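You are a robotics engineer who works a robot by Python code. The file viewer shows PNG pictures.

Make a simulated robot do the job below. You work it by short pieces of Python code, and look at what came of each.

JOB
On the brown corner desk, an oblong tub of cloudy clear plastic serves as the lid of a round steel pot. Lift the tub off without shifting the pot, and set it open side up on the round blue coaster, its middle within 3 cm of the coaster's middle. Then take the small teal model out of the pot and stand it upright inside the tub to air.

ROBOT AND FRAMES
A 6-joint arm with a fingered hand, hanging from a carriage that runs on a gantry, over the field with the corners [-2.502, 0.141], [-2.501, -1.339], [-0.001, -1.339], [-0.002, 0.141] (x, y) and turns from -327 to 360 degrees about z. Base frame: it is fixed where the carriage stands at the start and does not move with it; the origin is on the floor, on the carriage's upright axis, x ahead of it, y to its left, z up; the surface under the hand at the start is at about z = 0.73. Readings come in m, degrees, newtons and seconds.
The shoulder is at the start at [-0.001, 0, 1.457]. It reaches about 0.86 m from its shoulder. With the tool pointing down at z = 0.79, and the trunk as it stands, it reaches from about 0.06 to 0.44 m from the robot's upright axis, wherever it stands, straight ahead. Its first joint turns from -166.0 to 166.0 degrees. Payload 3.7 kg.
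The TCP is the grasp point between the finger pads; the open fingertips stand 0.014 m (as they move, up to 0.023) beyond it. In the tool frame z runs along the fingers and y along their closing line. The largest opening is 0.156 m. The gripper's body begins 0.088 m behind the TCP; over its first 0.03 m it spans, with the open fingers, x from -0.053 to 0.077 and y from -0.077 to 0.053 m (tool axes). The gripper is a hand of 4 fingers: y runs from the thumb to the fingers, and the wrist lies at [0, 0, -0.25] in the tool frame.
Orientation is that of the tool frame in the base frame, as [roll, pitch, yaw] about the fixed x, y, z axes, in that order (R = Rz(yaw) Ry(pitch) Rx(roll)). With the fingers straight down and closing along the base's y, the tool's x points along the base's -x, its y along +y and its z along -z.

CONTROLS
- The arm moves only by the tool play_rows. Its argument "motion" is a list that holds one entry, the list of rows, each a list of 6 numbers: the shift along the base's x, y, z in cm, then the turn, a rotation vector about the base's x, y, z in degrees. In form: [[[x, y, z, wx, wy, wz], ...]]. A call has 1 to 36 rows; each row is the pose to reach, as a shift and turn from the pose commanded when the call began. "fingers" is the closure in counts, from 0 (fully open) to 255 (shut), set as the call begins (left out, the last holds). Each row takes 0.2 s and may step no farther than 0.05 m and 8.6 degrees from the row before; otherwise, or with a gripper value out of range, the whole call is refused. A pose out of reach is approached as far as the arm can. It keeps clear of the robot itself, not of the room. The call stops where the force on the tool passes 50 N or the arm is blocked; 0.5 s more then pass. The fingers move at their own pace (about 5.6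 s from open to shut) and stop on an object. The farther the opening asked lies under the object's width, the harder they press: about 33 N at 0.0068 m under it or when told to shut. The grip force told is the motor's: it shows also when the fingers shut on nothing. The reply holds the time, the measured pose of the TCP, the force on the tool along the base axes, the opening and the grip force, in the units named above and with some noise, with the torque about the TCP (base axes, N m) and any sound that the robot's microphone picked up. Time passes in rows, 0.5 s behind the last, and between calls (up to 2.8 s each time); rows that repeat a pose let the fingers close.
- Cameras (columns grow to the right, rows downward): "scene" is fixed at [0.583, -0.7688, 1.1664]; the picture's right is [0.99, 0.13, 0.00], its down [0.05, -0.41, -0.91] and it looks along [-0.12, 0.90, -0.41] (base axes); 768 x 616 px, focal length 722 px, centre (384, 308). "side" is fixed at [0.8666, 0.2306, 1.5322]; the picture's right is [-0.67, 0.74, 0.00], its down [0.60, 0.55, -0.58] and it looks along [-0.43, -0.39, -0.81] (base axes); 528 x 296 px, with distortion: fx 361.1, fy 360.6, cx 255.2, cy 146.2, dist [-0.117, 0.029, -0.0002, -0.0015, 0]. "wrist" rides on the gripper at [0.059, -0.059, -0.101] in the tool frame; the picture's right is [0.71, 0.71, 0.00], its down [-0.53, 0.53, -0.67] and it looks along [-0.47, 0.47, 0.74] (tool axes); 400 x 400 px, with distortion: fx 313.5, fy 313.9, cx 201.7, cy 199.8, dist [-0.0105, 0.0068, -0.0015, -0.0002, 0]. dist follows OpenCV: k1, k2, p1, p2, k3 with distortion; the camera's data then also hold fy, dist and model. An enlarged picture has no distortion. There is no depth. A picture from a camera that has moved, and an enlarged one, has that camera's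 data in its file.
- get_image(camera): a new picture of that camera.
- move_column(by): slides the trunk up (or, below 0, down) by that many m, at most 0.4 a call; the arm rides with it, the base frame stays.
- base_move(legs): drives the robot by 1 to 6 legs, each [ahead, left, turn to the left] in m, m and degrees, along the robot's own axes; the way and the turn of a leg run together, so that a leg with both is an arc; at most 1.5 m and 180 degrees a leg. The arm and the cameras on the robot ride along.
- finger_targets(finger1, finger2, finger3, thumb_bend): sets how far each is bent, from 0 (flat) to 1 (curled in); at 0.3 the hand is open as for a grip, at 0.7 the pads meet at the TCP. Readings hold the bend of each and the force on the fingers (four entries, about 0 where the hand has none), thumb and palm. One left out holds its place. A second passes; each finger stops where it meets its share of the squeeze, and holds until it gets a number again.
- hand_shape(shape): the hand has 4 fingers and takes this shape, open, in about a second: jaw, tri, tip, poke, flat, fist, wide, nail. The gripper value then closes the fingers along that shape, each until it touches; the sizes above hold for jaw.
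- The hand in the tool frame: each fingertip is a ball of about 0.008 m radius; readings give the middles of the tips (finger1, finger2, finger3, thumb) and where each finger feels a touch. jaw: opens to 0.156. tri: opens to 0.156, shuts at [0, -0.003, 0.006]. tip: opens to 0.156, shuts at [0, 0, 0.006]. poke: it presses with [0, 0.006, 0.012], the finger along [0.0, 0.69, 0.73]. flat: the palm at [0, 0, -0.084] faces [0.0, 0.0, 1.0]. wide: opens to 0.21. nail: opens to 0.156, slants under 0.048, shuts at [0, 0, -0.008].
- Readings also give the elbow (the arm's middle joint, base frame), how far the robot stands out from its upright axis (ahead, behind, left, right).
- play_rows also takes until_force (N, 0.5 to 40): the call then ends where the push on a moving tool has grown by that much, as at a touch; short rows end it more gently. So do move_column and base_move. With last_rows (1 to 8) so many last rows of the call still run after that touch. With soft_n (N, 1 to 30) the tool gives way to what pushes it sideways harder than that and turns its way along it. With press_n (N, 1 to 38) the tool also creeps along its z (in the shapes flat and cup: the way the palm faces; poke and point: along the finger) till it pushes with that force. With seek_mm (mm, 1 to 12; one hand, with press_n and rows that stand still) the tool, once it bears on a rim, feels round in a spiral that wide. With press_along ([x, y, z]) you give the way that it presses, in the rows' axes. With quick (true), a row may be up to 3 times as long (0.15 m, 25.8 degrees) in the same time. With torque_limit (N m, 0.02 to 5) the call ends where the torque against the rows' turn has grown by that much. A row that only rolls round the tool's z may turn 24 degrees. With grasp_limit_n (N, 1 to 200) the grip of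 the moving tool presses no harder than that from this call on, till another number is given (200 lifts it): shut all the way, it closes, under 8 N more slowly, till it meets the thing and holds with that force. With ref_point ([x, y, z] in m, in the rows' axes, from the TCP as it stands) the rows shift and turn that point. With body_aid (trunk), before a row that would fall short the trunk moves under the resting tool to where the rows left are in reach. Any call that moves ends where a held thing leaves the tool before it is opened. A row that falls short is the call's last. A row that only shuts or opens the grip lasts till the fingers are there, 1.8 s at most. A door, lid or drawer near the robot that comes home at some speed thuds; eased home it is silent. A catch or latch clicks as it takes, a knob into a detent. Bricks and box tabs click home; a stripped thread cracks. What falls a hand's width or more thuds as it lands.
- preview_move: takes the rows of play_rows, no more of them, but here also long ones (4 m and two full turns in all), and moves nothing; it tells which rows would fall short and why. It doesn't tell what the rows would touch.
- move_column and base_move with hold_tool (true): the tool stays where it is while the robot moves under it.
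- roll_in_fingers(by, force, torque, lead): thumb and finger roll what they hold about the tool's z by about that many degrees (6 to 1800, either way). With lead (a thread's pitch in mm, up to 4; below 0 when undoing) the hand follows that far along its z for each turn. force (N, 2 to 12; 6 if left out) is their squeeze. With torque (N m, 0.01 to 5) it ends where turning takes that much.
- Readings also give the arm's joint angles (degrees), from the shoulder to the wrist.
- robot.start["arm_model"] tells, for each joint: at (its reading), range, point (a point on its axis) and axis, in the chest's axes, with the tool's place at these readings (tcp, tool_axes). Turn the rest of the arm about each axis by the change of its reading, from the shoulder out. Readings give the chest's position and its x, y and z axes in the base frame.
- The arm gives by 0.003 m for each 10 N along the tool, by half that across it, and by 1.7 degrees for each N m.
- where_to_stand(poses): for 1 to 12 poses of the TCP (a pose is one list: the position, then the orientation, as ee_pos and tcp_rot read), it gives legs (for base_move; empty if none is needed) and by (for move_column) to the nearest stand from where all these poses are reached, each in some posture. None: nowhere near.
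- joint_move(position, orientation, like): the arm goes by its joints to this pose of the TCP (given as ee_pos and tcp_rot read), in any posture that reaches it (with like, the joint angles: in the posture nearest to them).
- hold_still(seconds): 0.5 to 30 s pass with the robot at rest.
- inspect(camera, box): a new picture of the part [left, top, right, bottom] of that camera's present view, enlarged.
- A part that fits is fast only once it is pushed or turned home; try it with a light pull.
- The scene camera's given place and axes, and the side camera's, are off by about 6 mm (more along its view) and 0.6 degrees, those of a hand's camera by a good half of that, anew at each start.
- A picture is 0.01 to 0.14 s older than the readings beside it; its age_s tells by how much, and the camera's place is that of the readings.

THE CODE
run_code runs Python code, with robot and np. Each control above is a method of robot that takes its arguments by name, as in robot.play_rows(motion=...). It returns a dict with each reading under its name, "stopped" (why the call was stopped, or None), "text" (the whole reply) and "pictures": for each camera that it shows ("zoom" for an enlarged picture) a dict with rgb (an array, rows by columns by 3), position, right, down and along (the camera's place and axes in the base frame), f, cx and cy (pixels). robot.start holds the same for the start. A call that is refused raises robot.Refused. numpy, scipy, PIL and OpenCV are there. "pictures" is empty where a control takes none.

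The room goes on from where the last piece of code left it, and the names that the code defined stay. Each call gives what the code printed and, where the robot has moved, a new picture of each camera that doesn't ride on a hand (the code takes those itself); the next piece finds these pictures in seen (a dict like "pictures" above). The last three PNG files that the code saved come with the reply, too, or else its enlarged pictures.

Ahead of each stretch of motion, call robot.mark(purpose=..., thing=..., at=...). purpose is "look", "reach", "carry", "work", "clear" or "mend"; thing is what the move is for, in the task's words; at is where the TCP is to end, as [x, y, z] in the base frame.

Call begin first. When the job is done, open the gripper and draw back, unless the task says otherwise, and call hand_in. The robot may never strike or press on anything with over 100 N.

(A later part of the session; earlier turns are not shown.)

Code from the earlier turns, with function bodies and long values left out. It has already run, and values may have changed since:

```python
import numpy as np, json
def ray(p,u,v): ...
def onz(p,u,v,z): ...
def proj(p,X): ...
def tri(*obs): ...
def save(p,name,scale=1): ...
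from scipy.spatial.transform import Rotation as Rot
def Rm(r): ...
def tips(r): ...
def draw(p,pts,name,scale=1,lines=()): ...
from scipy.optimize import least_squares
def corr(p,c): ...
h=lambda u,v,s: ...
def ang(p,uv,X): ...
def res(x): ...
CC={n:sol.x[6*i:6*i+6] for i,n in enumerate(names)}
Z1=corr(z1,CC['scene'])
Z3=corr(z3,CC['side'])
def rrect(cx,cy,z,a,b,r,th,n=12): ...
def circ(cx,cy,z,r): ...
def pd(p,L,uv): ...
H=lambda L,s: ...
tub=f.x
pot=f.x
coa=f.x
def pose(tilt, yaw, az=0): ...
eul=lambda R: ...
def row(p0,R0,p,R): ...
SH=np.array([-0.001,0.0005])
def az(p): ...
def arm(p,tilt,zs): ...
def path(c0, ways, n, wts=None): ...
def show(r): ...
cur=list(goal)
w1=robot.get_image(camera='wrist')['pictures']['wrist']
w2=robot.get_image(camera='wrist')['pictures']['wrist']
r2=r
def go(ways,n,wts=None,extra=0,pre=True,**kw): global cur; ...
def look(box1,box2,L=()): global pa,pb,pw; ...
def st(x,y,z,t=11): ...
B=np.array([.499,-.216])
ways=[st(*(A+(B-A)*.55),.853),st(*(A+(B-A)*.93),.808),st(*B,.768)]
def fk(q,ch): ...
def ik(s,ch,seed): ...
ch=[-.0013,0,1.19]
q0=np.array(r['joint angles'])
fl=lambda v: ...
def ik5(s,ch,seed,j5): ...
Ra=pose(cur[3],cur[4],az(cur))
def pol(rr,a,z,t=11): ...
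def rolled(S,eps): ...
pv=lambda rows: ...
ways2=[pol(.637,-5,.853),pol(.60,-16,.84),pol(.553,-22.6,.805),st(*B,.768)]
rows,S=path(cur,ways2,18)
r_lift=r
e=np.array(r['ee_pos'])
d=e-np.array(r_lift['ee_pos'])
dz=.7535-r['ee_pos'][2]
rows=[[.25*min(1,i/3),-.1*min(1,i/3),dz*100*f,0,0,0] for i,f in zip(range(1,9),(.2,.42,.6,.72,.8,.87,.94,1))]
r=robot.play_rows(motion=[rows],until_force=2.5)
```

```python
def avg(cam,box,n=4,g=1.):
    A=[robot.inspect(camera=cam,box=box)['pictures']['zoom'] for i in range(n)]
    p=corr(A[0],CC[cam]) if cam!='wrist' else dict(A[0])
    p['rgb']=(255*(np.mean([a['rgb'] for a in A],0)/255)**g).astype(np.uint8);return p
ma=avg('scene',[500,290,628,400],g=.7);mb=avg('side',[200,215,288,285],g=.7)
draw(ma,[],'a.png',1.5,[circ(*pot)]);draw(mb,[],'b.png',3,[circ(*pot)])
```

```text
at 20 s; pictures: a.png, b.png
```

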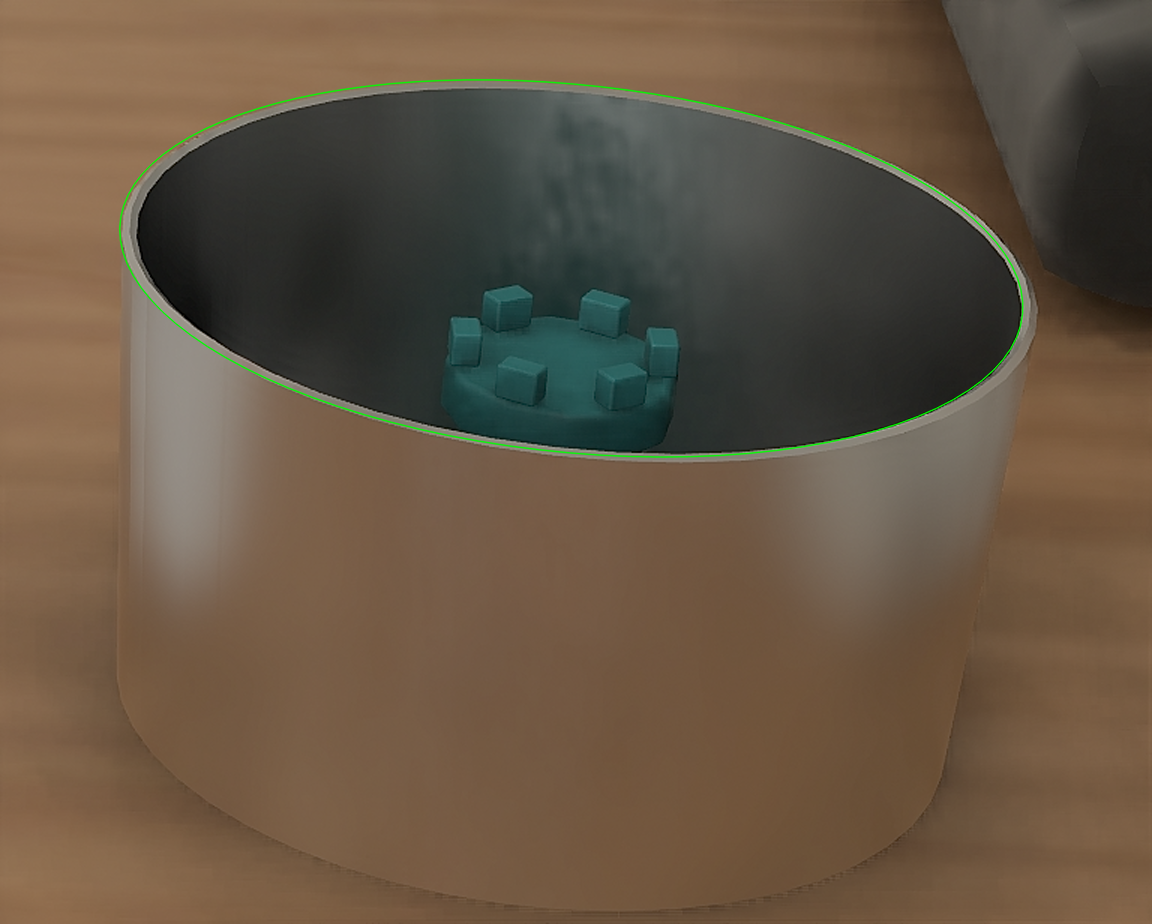

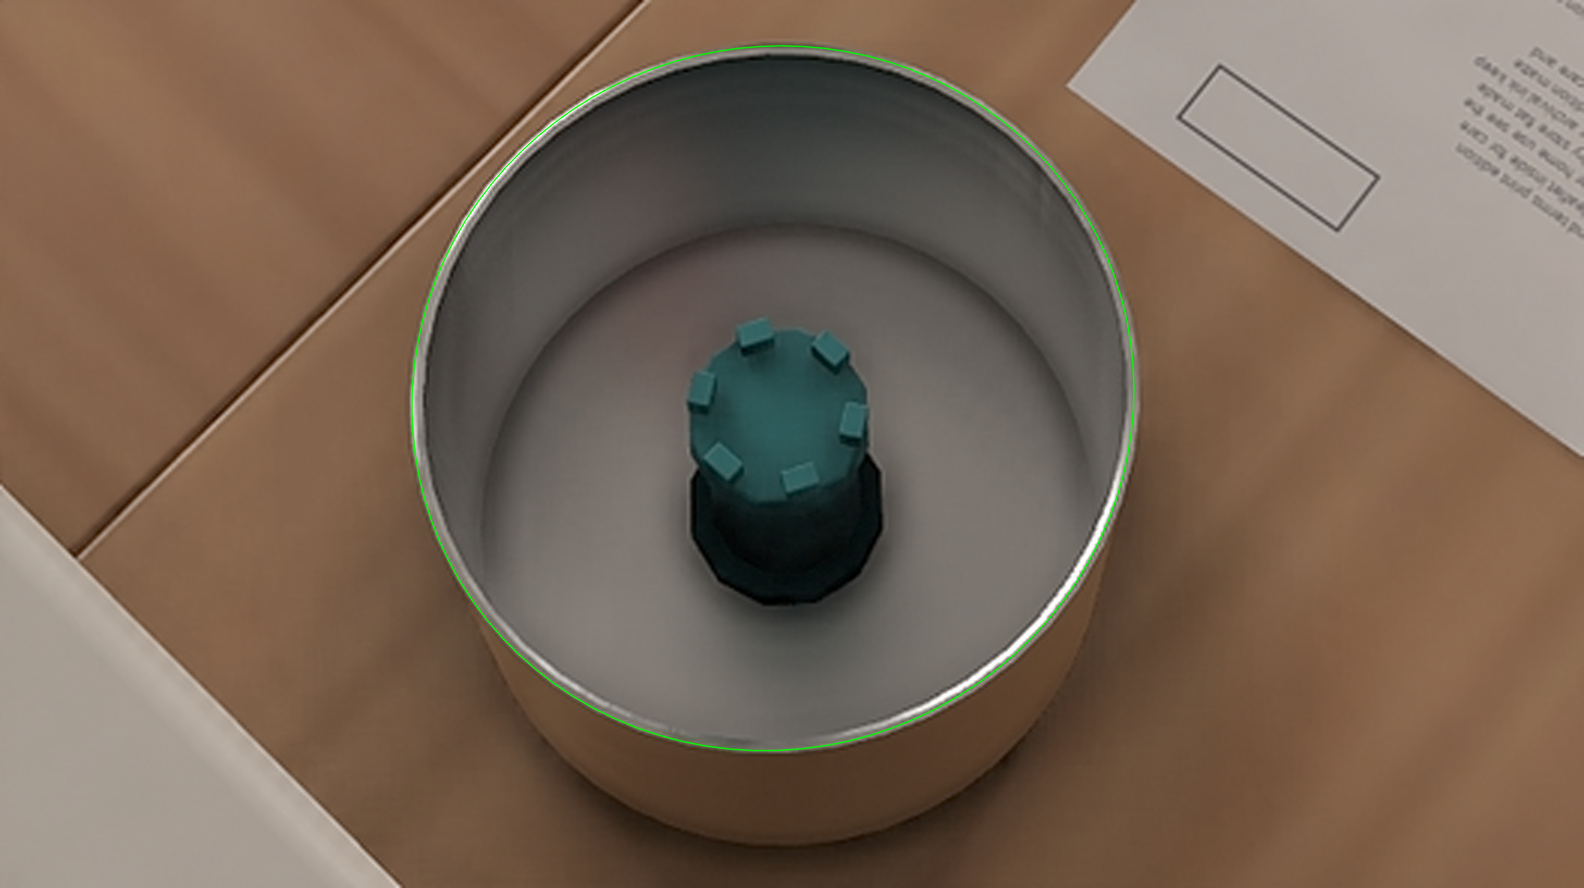

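```python
sa=H([(465,321),(508,291),(605,296),(662,331),(622,368),(521,362)],1.5);sb=H([(830,351),(853,421),(799,477),(723,461),(702,388),(755,333)],3)
M=np.array([tri((ma,*a),(mb,*b))[0] for a,b in zip(sa,sb)]);print(M,M.mean(0),tri((ma,*sa[0]),(mb,*sb[0]))[1]);mc=M.mean(0)
L=[circ(mc[0],mc[1],z,rr) for z,rr in((mc[2]-.005,.0158),(mc[2]-.012,.0158),(.735,.018))]
draw(ma,[],'a.png',1.5,L);draw(mb,[],'b.png',3,L)
print('side only',onz(mb,*np.mean(sb,0),mc[2]))
# finger geometry from the earlier profile picture (gap 0.034)
pp=corr(robot.inspect(camera='scene',box=[440,180,660,380])['pictures']['zoom'],CC['scene'])
R2=Rm(r2['tcp_rot']);e2=np.array(r2['ee_pos'])
for n,uv in dict(t_base=(167,82),t2=(141,284),t3=(240,377),ttip=(288,430),f_base=(528,25),f2=(601,220),f3=(559,350),ftip=(502,402)).items():
    o,d=ray(pp,*h(*uv,1.5));nx=R2[:,0];off=-.009 if n[1] in'23' else 0
    X=o+d*(((e2+off*nx)-o)@nx)/(d@nx);print(n,R2.T@(X-e2))
```

```text
[[0.6765 0.0304 0.787 ]
 [0.6832 0.0417 0.7868]
 [0.6967 0.0414 0.7869]
 [0.7034 0.0299 0.7873]
 [0.6966 0.0182 0.7869]
 [0.683  0.0184 0.7869]] [0.6899 0.03   0.787 ] [np.float64(0.0003271802659964063), np.float64(0.0003271802659964035)]
side only [0.6894 0.0301 0.787 ]
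t_base [ 0.     -0.0412 -0.087 ]
t2 [-0.009  -0.0549 -0.0401]
t3 [-0.009  -0.0347 -0.0122]
ttip [ 0.     -0.0255  0.0072]
f_base [ 0.      0.045  -0.0866]
f2 [-0.009   0.0562 -0.0388]
f3 [-0.009   0.0427 -0.0073]
ftip [0.     0.0277 0.0077]
at 20 s; pictures: a.png, b.png
```

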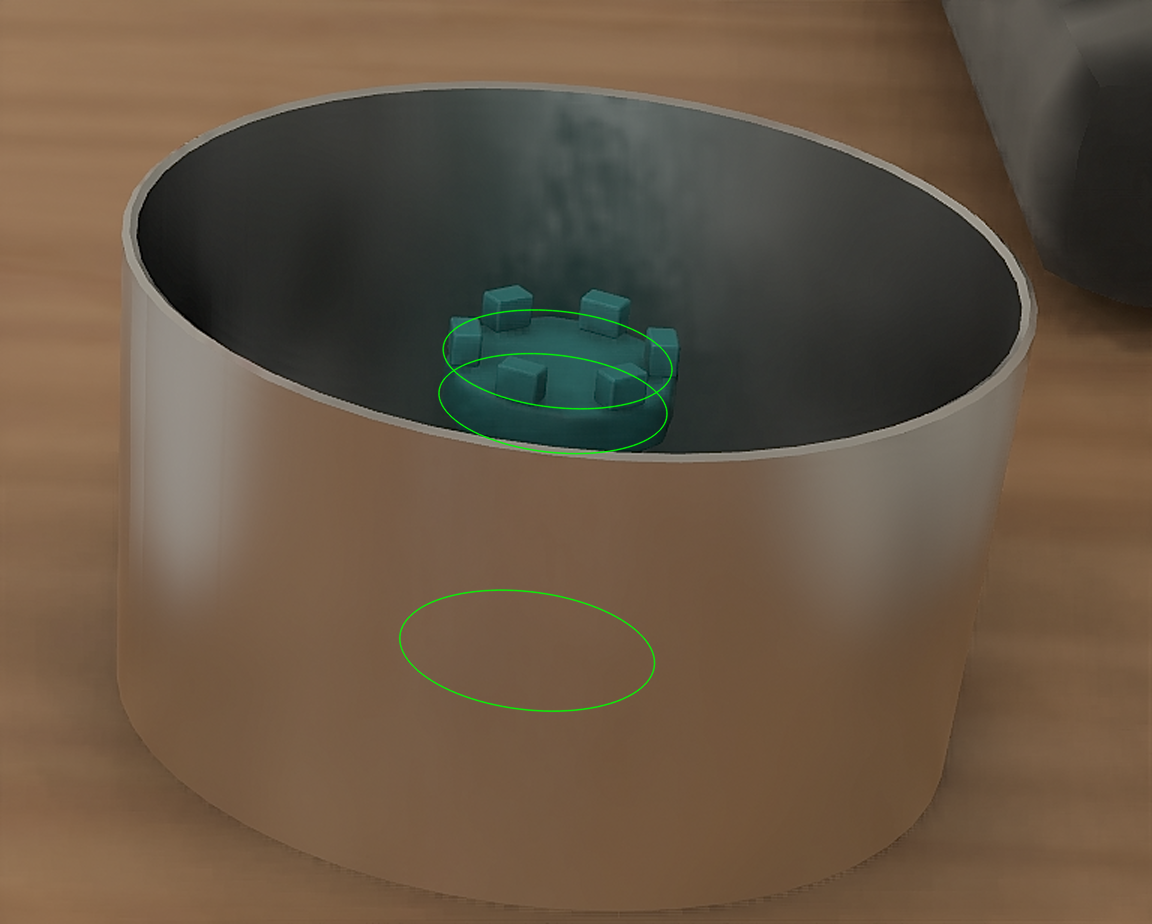

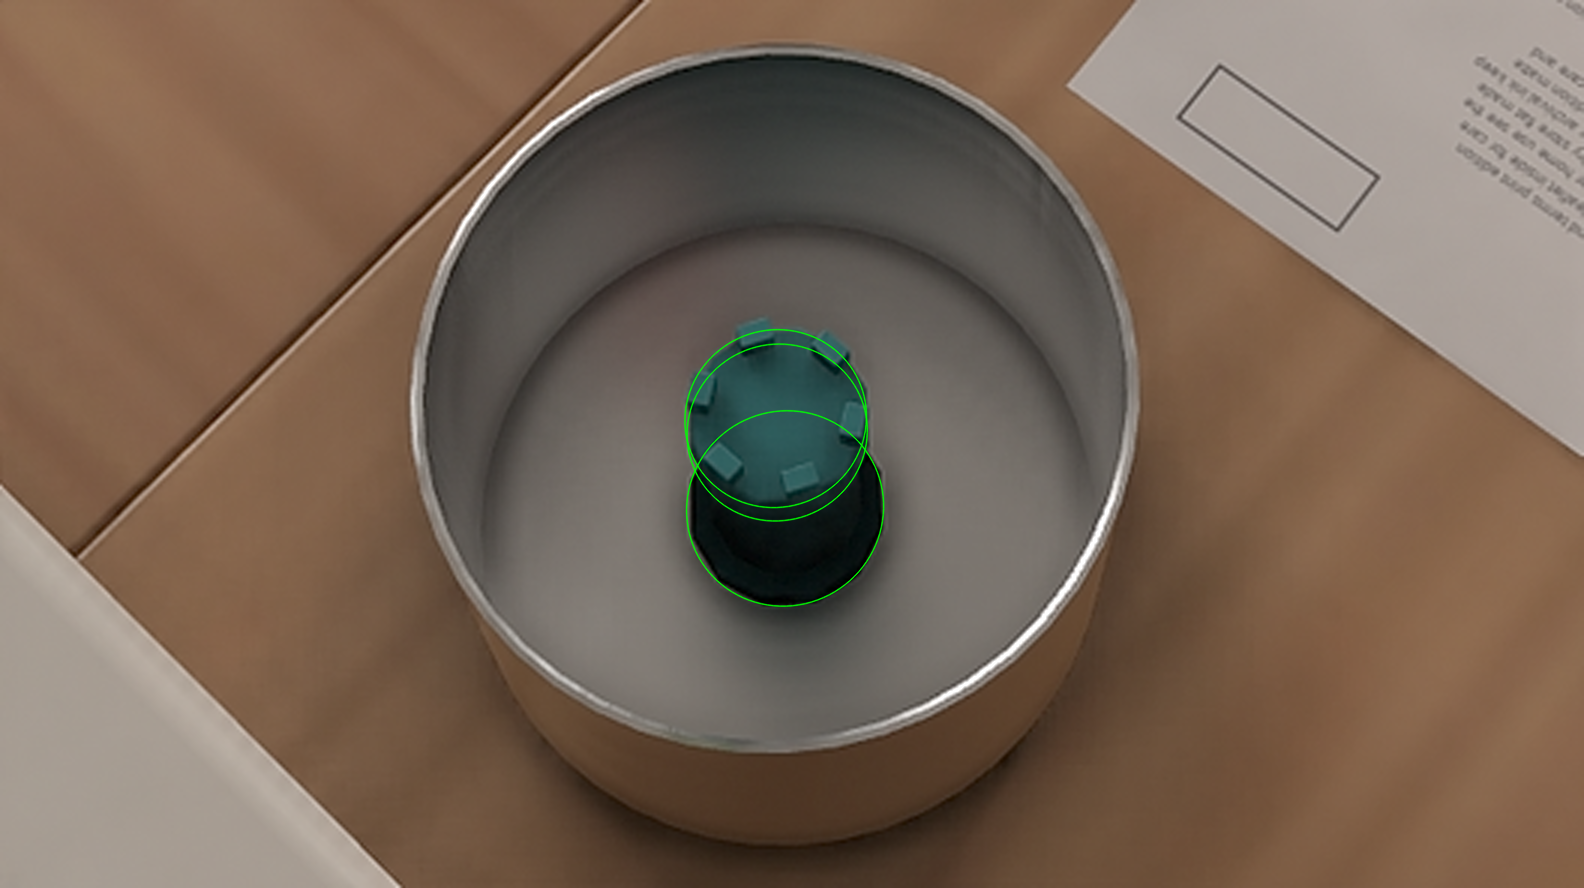

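```python
print('G',tri((Z1,729,209),(w2,*h(895,582+12,2.5)),(w1,*h(537,143+6,2))))
print('r',tri((Z1,762,277),(w2,*h(770,640+12,2.5)),(w1,*h(485,191+6,2))))
for z in (.86,.87,.88): print('edge',z,onz(Z3,*h(0,265,3),z),onz(Z3,*h(560,828,3),z))
for t in (23,24,25,26):
    R=pose(t,2.5,2.5);tcp=np.array([.689,.030,.7795])-R.apply([0,0,.006])
    print(t,tcp,'near',tcp+R.apply([.115,0,-.012]),'far',tcp+R.apply([-.115,0,-.012]),arm(tcp,t,1.1055),arm(tcp+[-.012,0,.05],t,1.1055),arm(tcp+[-.005,0,.09],t,1.1055))
OFF=np.array([-.1417+.001,-.272,0]);e=np.array(r['ee_pos'])-OFF;print(e)
cur=[e[0]+.0003,e[1]-.001,e[2]+.001,11,-90]
ways=[[.632,cur[1],.792,12.5,-90],[.672,cur[1],.836,25,2.5]]
rows,S=path(cur,ways,22,wts=[1,3.6]);print(pv(rows))
for q in S:
    R=pose(q[3],q[4],az(q));print(q,float(arm(q[:3],q[3],1.1055)[1]),q[:3]+OFF+R.apply([.115,0,-.012]),q[:3]+OFF+R.apply([0,-.028,.006]))
```

```text
G (array([0.8044, 0.0435, 0.8278]), [np.float64(0.0005241319176913434), np.float64(0.0009477345953843668), np.float64(0.000786813520040489)])
r (array([ 0.8051, -0.0042,  0.826 ]), [np.float64(0.000938002375025559), np.float64(0.0005374960829554542), np.float64(0.0004300415828901878)])
edge 0.86 [ 0.7961 -0.1336  0.86  ] [0.7971 0.0686 0.86  ]
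edge 0.87 [ 0.7971 -0.1281  0.87  ] [0.7981 0.071  0.87  ]
edge 0.88 [ 0.7982 -0.1227  0.88  ] [0.7992 0.0734 0.88  ]
23 [0.6867 0.0299 0.785 ] near [0.5762 0.0251 0.7511] far [0.7877 0.0343 0.841 ] (np.float64(0.5973), np.float64(-78.6)) (np.float64(0.5799), np.float64(-90.7)) (np.float64(0.5855), np.float64(-92.6))
24 [0.6866 0.0299 0.785 ] near [0.5767 0.0251 0.7492] far [0.7866 0.0343 0.8427] (np.float64(0.5935), np.float64(-79.3)) (np.float64(0.5759), np.float64(-90.9)) (np.float64(0.5814), np.float64(-93.0))
25 [0.6865 0.0299 0.7849] near [0.5773 0.0251 0.7472] far [0.7855 0.0342 0.8444] (np.float64(0.5898), np.float64(-79.7)) (np.float64(0.572), np.float64(-90.9)) (np.float64(0.5773), np.float64(-93.2))
26 [0.6864 0.0299 0.7849] near [0.5779 0.0251 0.7453] far [0.7844 0.0342 0.8461] (np.float64(0.5861), np.float64(-80.0)) (np.float64(0.5681), np.float64(-90.9)) (np.float64(0.5733), np.float64(-93.3))
[0.6351 0.0311 0.7559]
every row is in reach
[  0.635    0.0301   0.7595  11.0702 -90.    ] -89.6 [ 0.4919 -0.127   0.7723] [ 0.468  -0.2418  0.7482]
[  0.6344   0.0301   0.7638  11.1932 -90.    ] -90.8 [ 0.4912 -0.127   0.7766] [ 0.4674 -0.2418  0.7525]
[  0.6336   0.0301   0.7696  11.3747 -90.    ] -92.3 [ 0.4905 -0.127   0.7824] [ 0.4667 -0.2418  0.7582]
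[  0.6329   0.0301   0.7765  11.6224 -90.    ] -93.9 [ 0.4897 -0.127   0.7893] [ 0.466  -0.2418  0.765 ]
[  0.6323   0.0301   0.7838  11.9451 -90.    ] -95.4 [ 0.489  -0.127   0.7966] [ 0.4655 -0.2418  0.7721]
[  0.632    0.0301   0.7903  12.3522 -90.    ] -96.7 [ 0.4886 -0.127   0.8032] [ 0.4653 -0.2418  0.7785]
[  0.6321   0.0301   0.7954  12.8504 -89.7412] -97.6 [ 0.4881 -0.127   0.8082] [ 0.4654 -0.2419  0.7834]
[  0.6326   0.0301   0.8006  13.4397 -88.351 ] -98.3 [ 0.4857 -0.1271  0.8127] [ 0.4661 -0.2426  0.7882]
[  0.6336   0.0301   0.8058  14.1206 -85.6556] -98.9 [ 0.4813 -0.1274  0.8166] [ 0.4673 -0.2439  0.7931]
[  0.6351   0.0301   0.8108  14.8904 -81.6135] -99.2 [ 0.4749 -0.1283  0.8195] [ 0.4692 -0.2459  0.7979]
[  0.6371   0.0301   0.8157  15.7429 -76.2626] -99.3 [ 0.4667 -0.1303  0.8212] [ 0.4719 -0.2484  0.8024]
[  0.6397   0.0301   0.8201  16.6675 -69.7163] -99.2 [ 0.4572 -0.1341  0.8216] [ 0.4756 -0.2515  0.8067]
[  0.6428   0.0301   0.824   17.6499 -62.1558] -98.9 [ 0.447  -0.1403  0.8206] [ 0.4803 -0.2548  0.8106]
[  0.6463   0.0301   0.8274  18.6717 -53.8195] -98.3 [ 0.4372 -0.1491  0.8184] [ 0.4861 -0.2583  0.8142]
[  0.65     0.0301   0.8302  19.7105 -44.9921] -97.6 [ 0.4285 -0.1606  0.8153] [ 0.4928 -0.2616  0.8175]
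[  0.654    0.0301   0.8323  20.7404 -35.9918] -96.7 [ 0.4218 -0.1742  0.8117] [ 0.5001 -0.2644  0.8205]
[  0.658    0.0301   0.8339  21.7325 -27.1583] -95.8 [ 0.4176 -0.1893  0.8081] [ 0.5077 -0.2667  0.8232]
[  0.6618   0.0301   0.8349  22.6556 -18.8409] -94.8 [ 0.4159 -0.2046  0.8048] [ 0.5152 -0.2683  0.8255]
[  0.6653   0.0301   0.8356  23.477  -11.3883] -93.8 [ 0.4163 -0.219   0.8021] [ 0.522  -0.2692  0.8274]
[ 0.6683  0.0301  0.8359 24.1631 -5.1388] -92.9 [ 0.4181 -0.2314  0.8002] [ 0.5279 -0.2697  0.8289]
[ 0.6706  0.0301  0.836  24.6811 -0.4119] -92.2 [ 0.4204 -0.2408  0.7989] [ 0.5323 -0.2698  0.8299]
[ 0.672   0.0301  0.836  25.      2.5   ] -91.8 [ 0.4221 -0.2467  0.7983] [ 0.5351 -0.2698  0.8306]
at 20 s; pictures: scene, side
```

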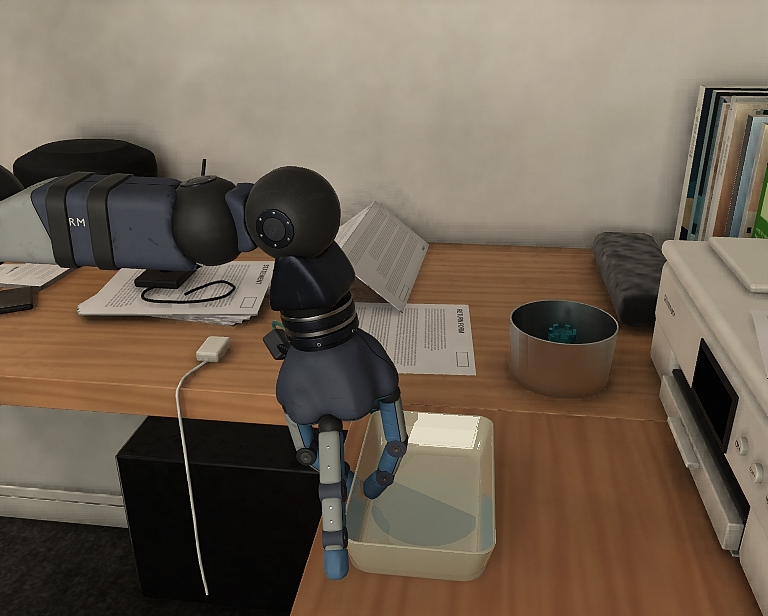

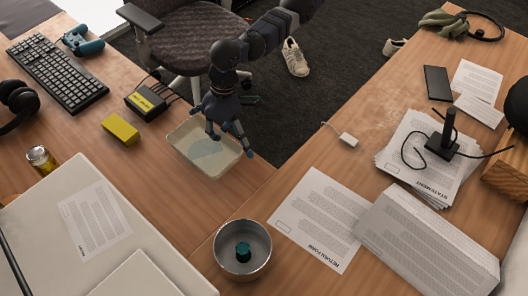

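```python
ways=[[.640,cur[1],.792,11,-90],[.667,cur[1],.832,19,2.5]]
rows,S=path(cur,ways,17,wts=[1,3.4]);print([float(arm(q[:3],q[3],1.1055)[1]) for q in S],np.abs(np.diff(S[:,4])).max())
n=17
while np.abs(np.diff(S[:,4])).max()>8.3:
    n+=1;rows,S=path(cur,ways,n,wts=[1,4.5])
rows=[[0.]*6]*4+rows;print(n,pv(rows));assert pv(rows).startswith('every')
robot.mark(purpose='clear',thing='oblong tub',at=fl(np.array(ways[-1][:3])+OFF))
r=robot.play_rows(motion=[rows],fingers=189);show(r);cur=list(ways[-1])
look([270,300,580,600],[120,70,300,215],[circ(*coa),rrect(coa[0],coa[1],.7712,*tub[3:])])
```

```text
[-89.3, -90.1, -91.1, -92.0, -92.5, -92.5, -92.6, -92.8, -92.9, -93.1, -93.1, -93.1, -92.9, -92.6, -92.3, -92.1, -91.9] 11.636946372971124
24 every row is in reach
{'stopped': None, 't': 27.3, 'ee_pos': [0.5244, -0.2401, 0.8305], 'tcp_rot': [179.8, 19.2, -177.4], 'contact_force': [0.4, 0.5, 0.2], 'moment': [0.02, -0.03, -0.05], 'finger_gap': 0.0401, 'grip_force': 0.0, 'bend': [0.04, 0.6, 0.05, 0.6], 'finger forces': [0.0, 0.0, 0.1, 0.0, 0.0, 0.0], 'fingertips': [[0.114, -0.0003, -0.0107], [-0.0004, 0.027, 0.0059], [-0.1134, -0.0005, -0.0102], [-0.0003, -0.0279, 0.0058]], 'joint angles': [-6.4, 70.5, 0.0, 37.0, 32.9, -87.9, -119.3], 'chest position': [-0.142, -0.272, 1.1055]}
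["joints allow a turn about the tool's z of: [290.0, -50.0]"]
at 27 s; pictures: scene, side, a.png, b.png, w.png
```

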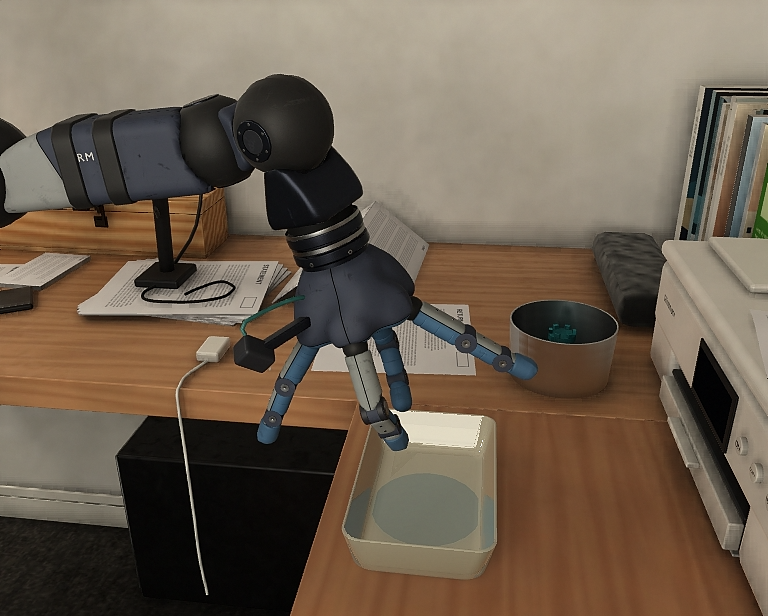

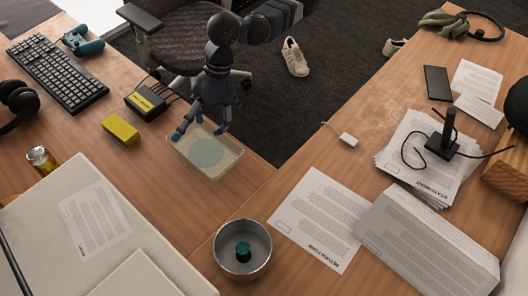

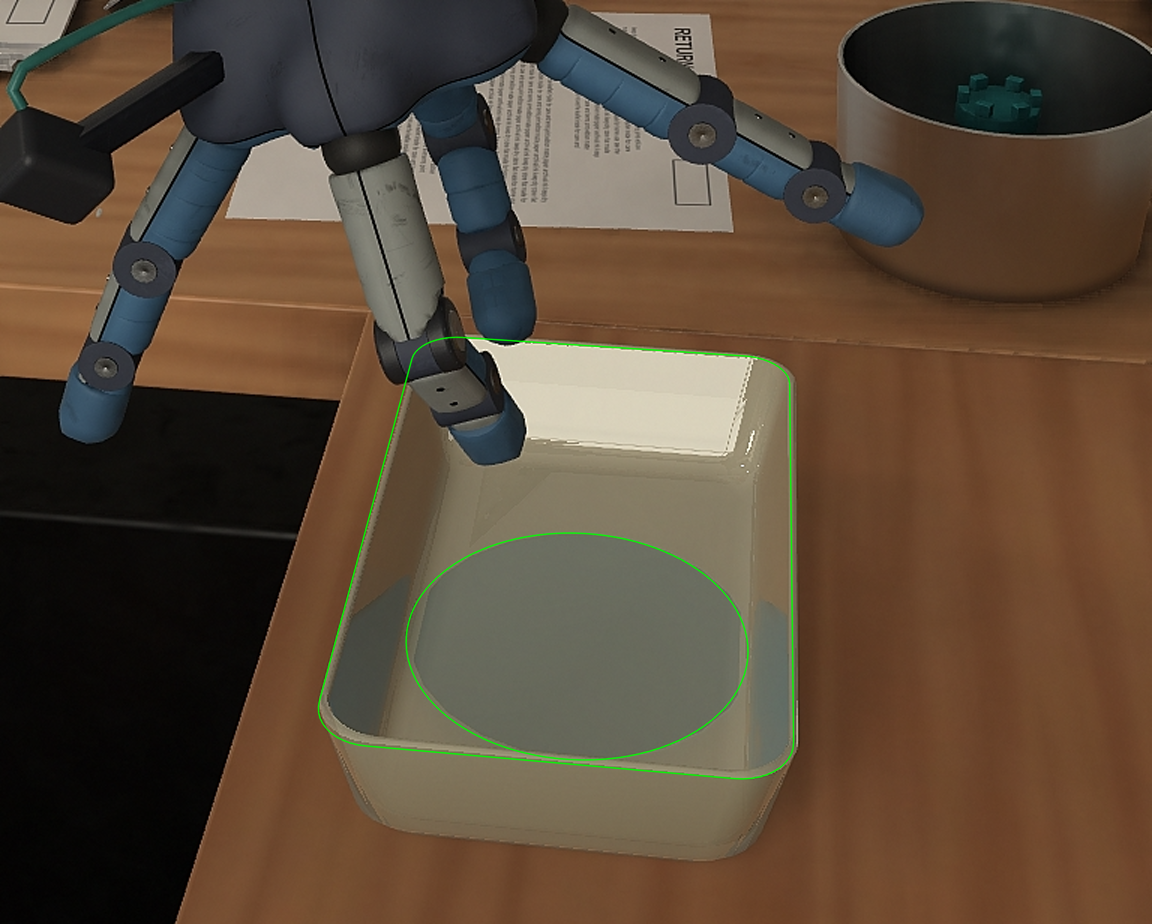

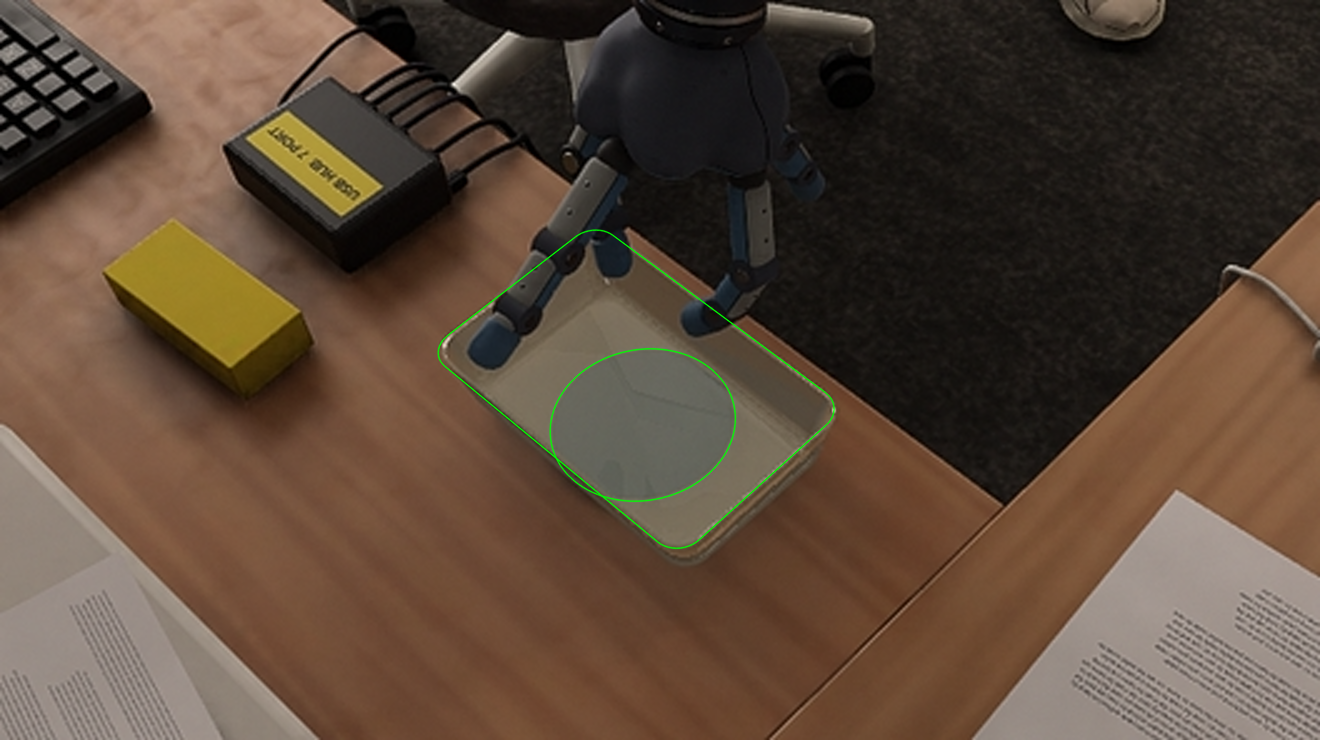

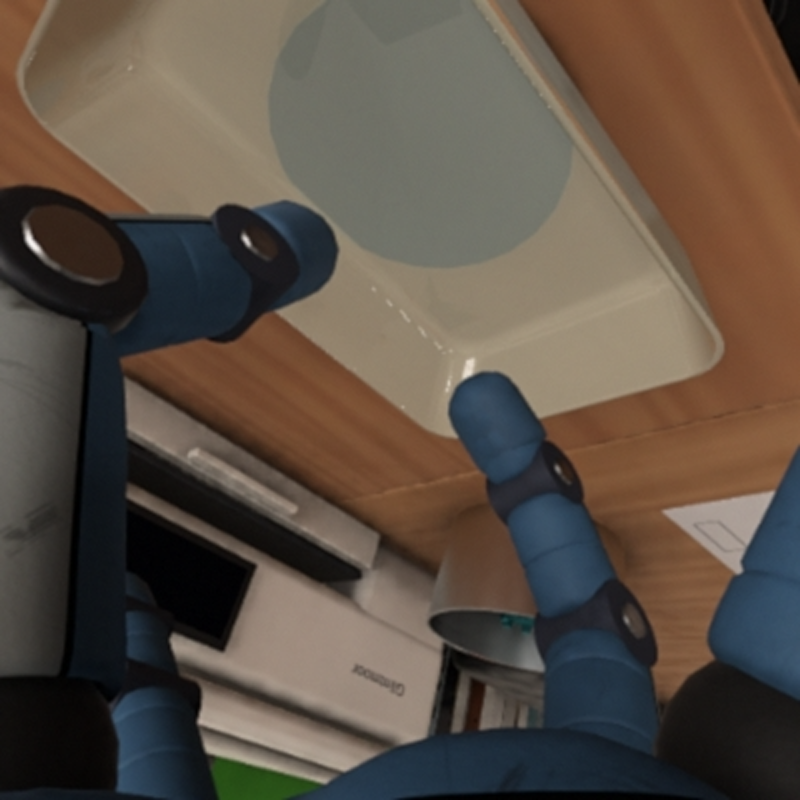

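```python
robot.mark(purpose='reach',thing='small teal model',at=[.687,.030,.785])
r=robot.base_move(legs=[[.141,.2698,0]]);show(r);print(r['robot x, y, heading'],r['chest axes'])
r3=r;T3=tips(r);print(T3)
ma=avg('scene',[470,230,690,400]);mb=avg('side',[180,170,320,290]);pw=robot.get_image(camera='wrist')['pictures']['wrist']
L=[circ(*pot),circ(mc[0],mc[1],.782,.0156)]
draw(ma,T3,'a.png',1.5,L);draw(mb,T3,'b.png',3,L);draw(pw,T3,'w.png',2.5,L)
```

```text
{'stopped': None, 't': 29.6, 'ee_pos': [0.6627, 0.0249, 0.8308], 'tcp_rot': [179.8, 19.1, -177.4], 'contact_force': [-0.1, -0.1, 0.7], 'moment': [0.02, 0.0, 0.02], 'finger_gap': 0.0401, 'grip_force': 0.0, 'bend': [0.04, 0.6, 0.05, 0.6], 'finger forces': [0.0, 0.0, 0.0, 0.0, 0.1, 0.0], 'fingertips': [[0.114, -0.0003, -0.0107], [-0.0004, 0.027, 0.0059], [-0.1134, -0.0005, -0.0102], [-0.0003, -0.0279, 0.0058]], 'joint angles': [-6.4, 70.5, 0.0, 36.9, 32.9, -87.9, -119.1], 'chest position': [-0.0044, -0.0088, 1.1052]}
[]
[-0.0044, -0.0076, 0.5] [[1.0, 0.0047, 0.0001], [-0.0047, 1.0, 0.0001], [-0.0001, -0.0001, 1.0]]
[[ 0.5516  0.0195  0.8036]
 [ 0.6637  0.052   0.8254]
 [ 0.7664  0.0291  0.8775]
 [ 0.6662 -0.0029  0.8253]]
at 30 s; pictures: scene, side, a.png, b.png, w.png
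```

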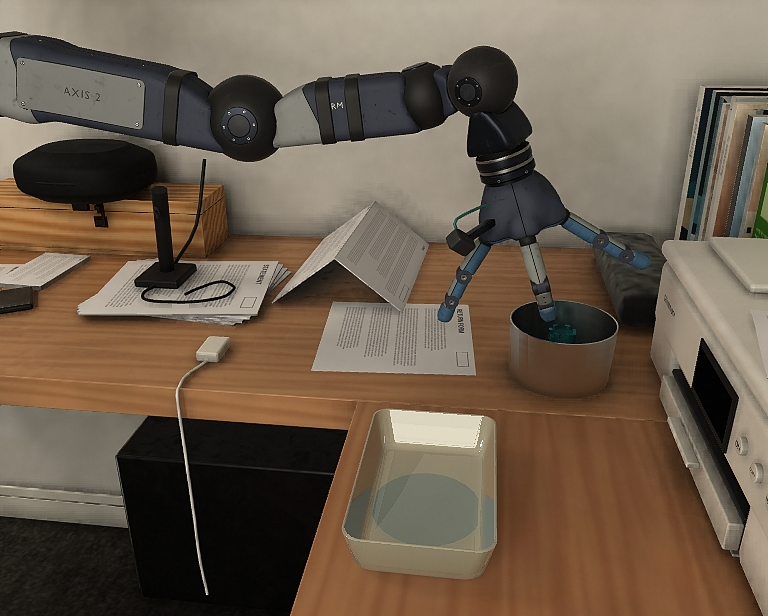

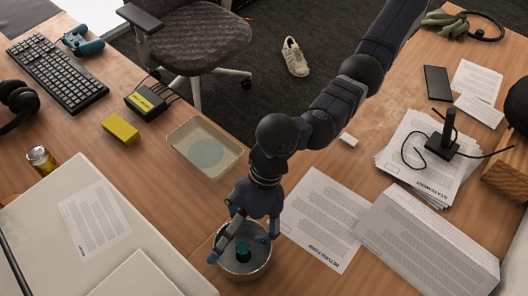

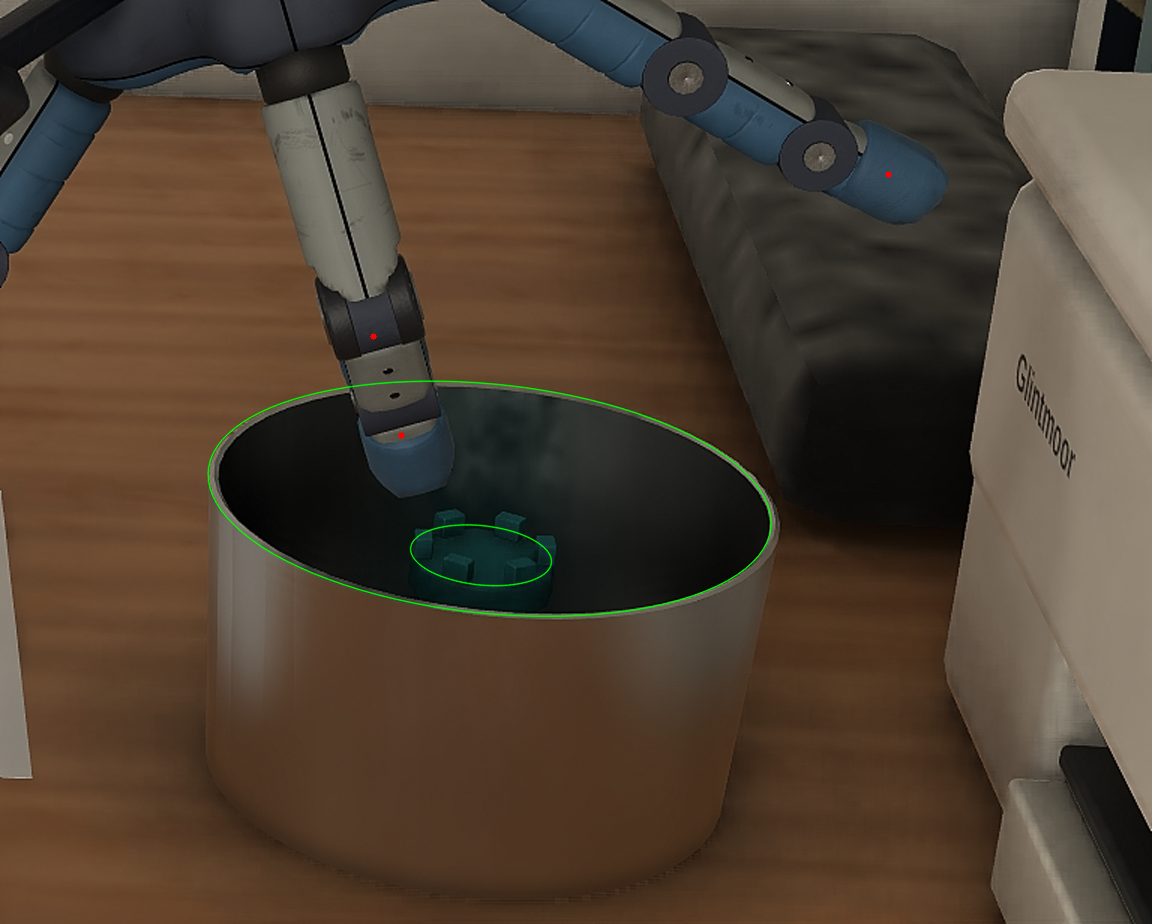

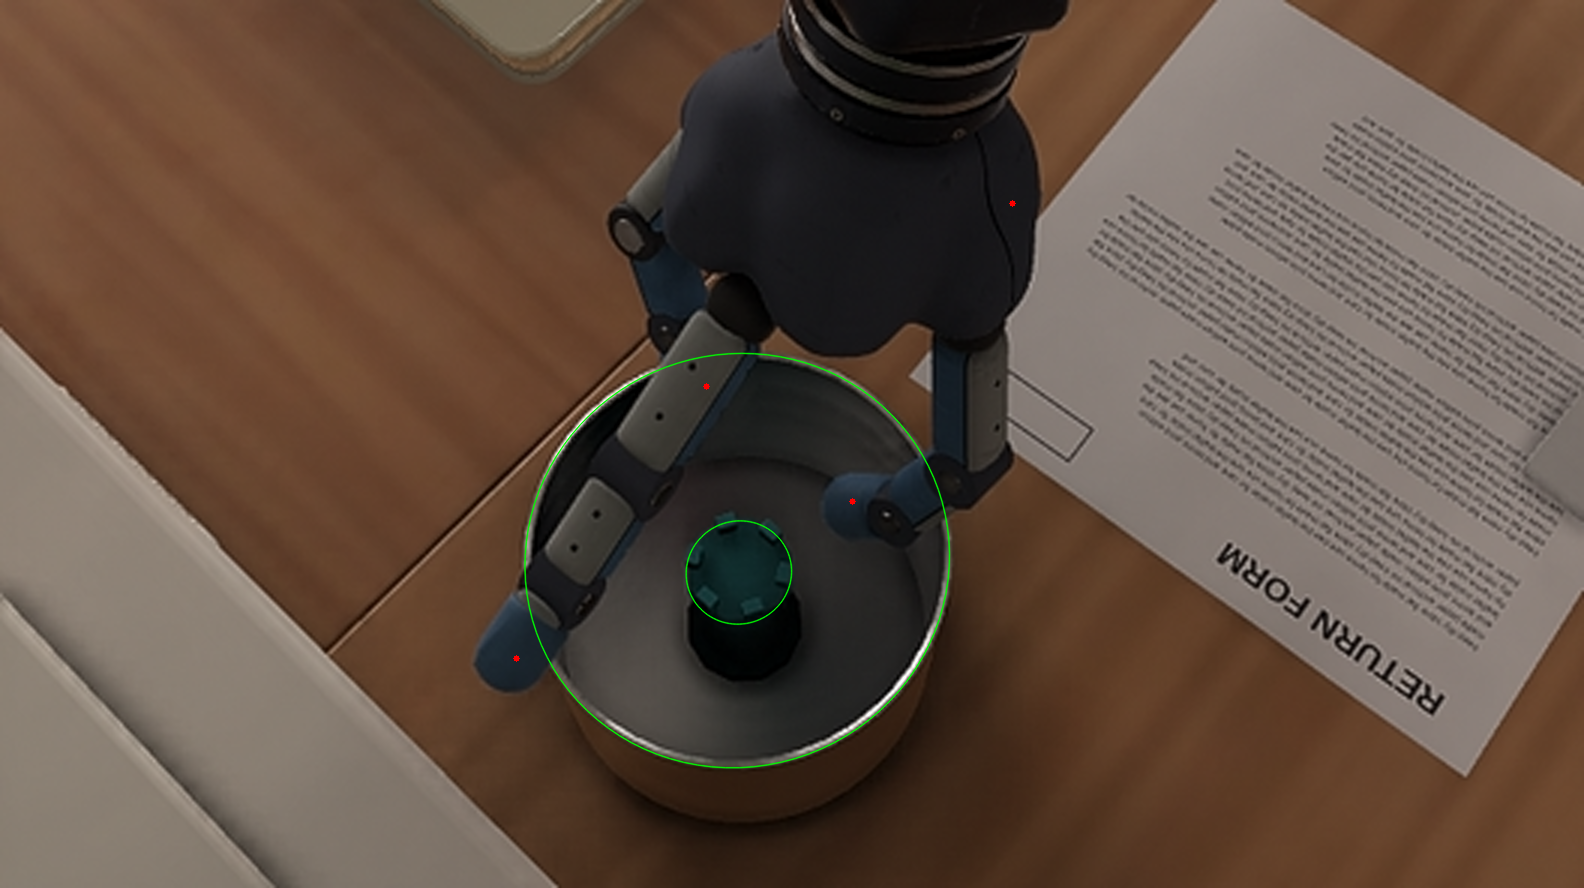

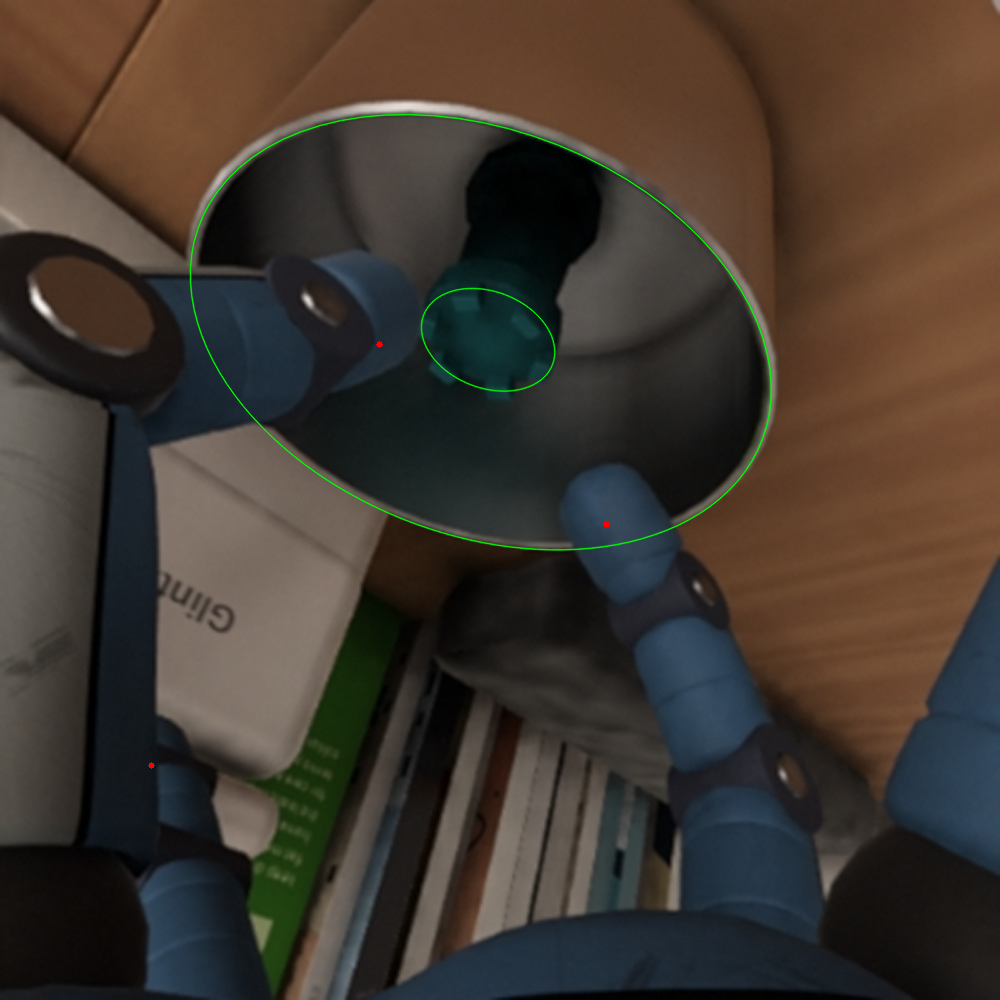

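```python
SH=np.array([-.0044,-.0083]);OFF=np.zeros(3)
cur=[.6627,.0249,.8308,19,2.7]
ways=[[.6765,.0297,.806,22.5,2.9],[.6866,.0303,.7852,25,3.0]]
r=go(ways,10,until_force=3)
T4=tips(r);print(T4)
ma=avg('scene',[470,230,690,400]);mb=avg('side',[180,170,320,290],g=.8);pw=robot.get_image(camera='wrist')['pictures']['wrist']
draw(ma,T4,'a.png',1.5,L);draw(mb,T4,'b.png',3,L);draw(pw,T4,'w.png',2.5,L)
```

```text
{'stopped': None, 't': 32.4, 'ee_pos': [0.688, 0.0307, 0.7857], 'tcp_rot': [179.5, 24.9, -177.2], 'contact_force': [0.4, 0.7, 1.1], 'moment': [0.01, 0.02, 0.0], 'finger_gap': 0.0401, 'grip_force': 0.1, 'bend': [0.04, 0.6, 0.05, 0.6], 'finger forces': [0.0, 0.0, 0.1, 0.0, 0.0, 0.0], 'fingertips': [[0.114, -0.0003, -0.0107], [-0.0004, 0.027, 0.0059], [-0.1134, -0.0005, -0.0102], [-0.0003, -0.0279, 0.0058]], 'joint angles': [-2.7, 64.1, 0.0, 38.6, -1.4, -77.7, -88.5], 'chest position': [-0.0041, -0.0084, 1.1055]}
["joints allow a turn about the tool's z of: [260.0, -80.0]"]
[[0.5802 0.025  0.7474]
 [0.6894 0.0579 0.7807]
 [0.7865 0.0349 0.8427]
 [0.6922 0.003  0.7803]]
at 32 s; pictures: scene, side, a.png, b.png, w.png
```

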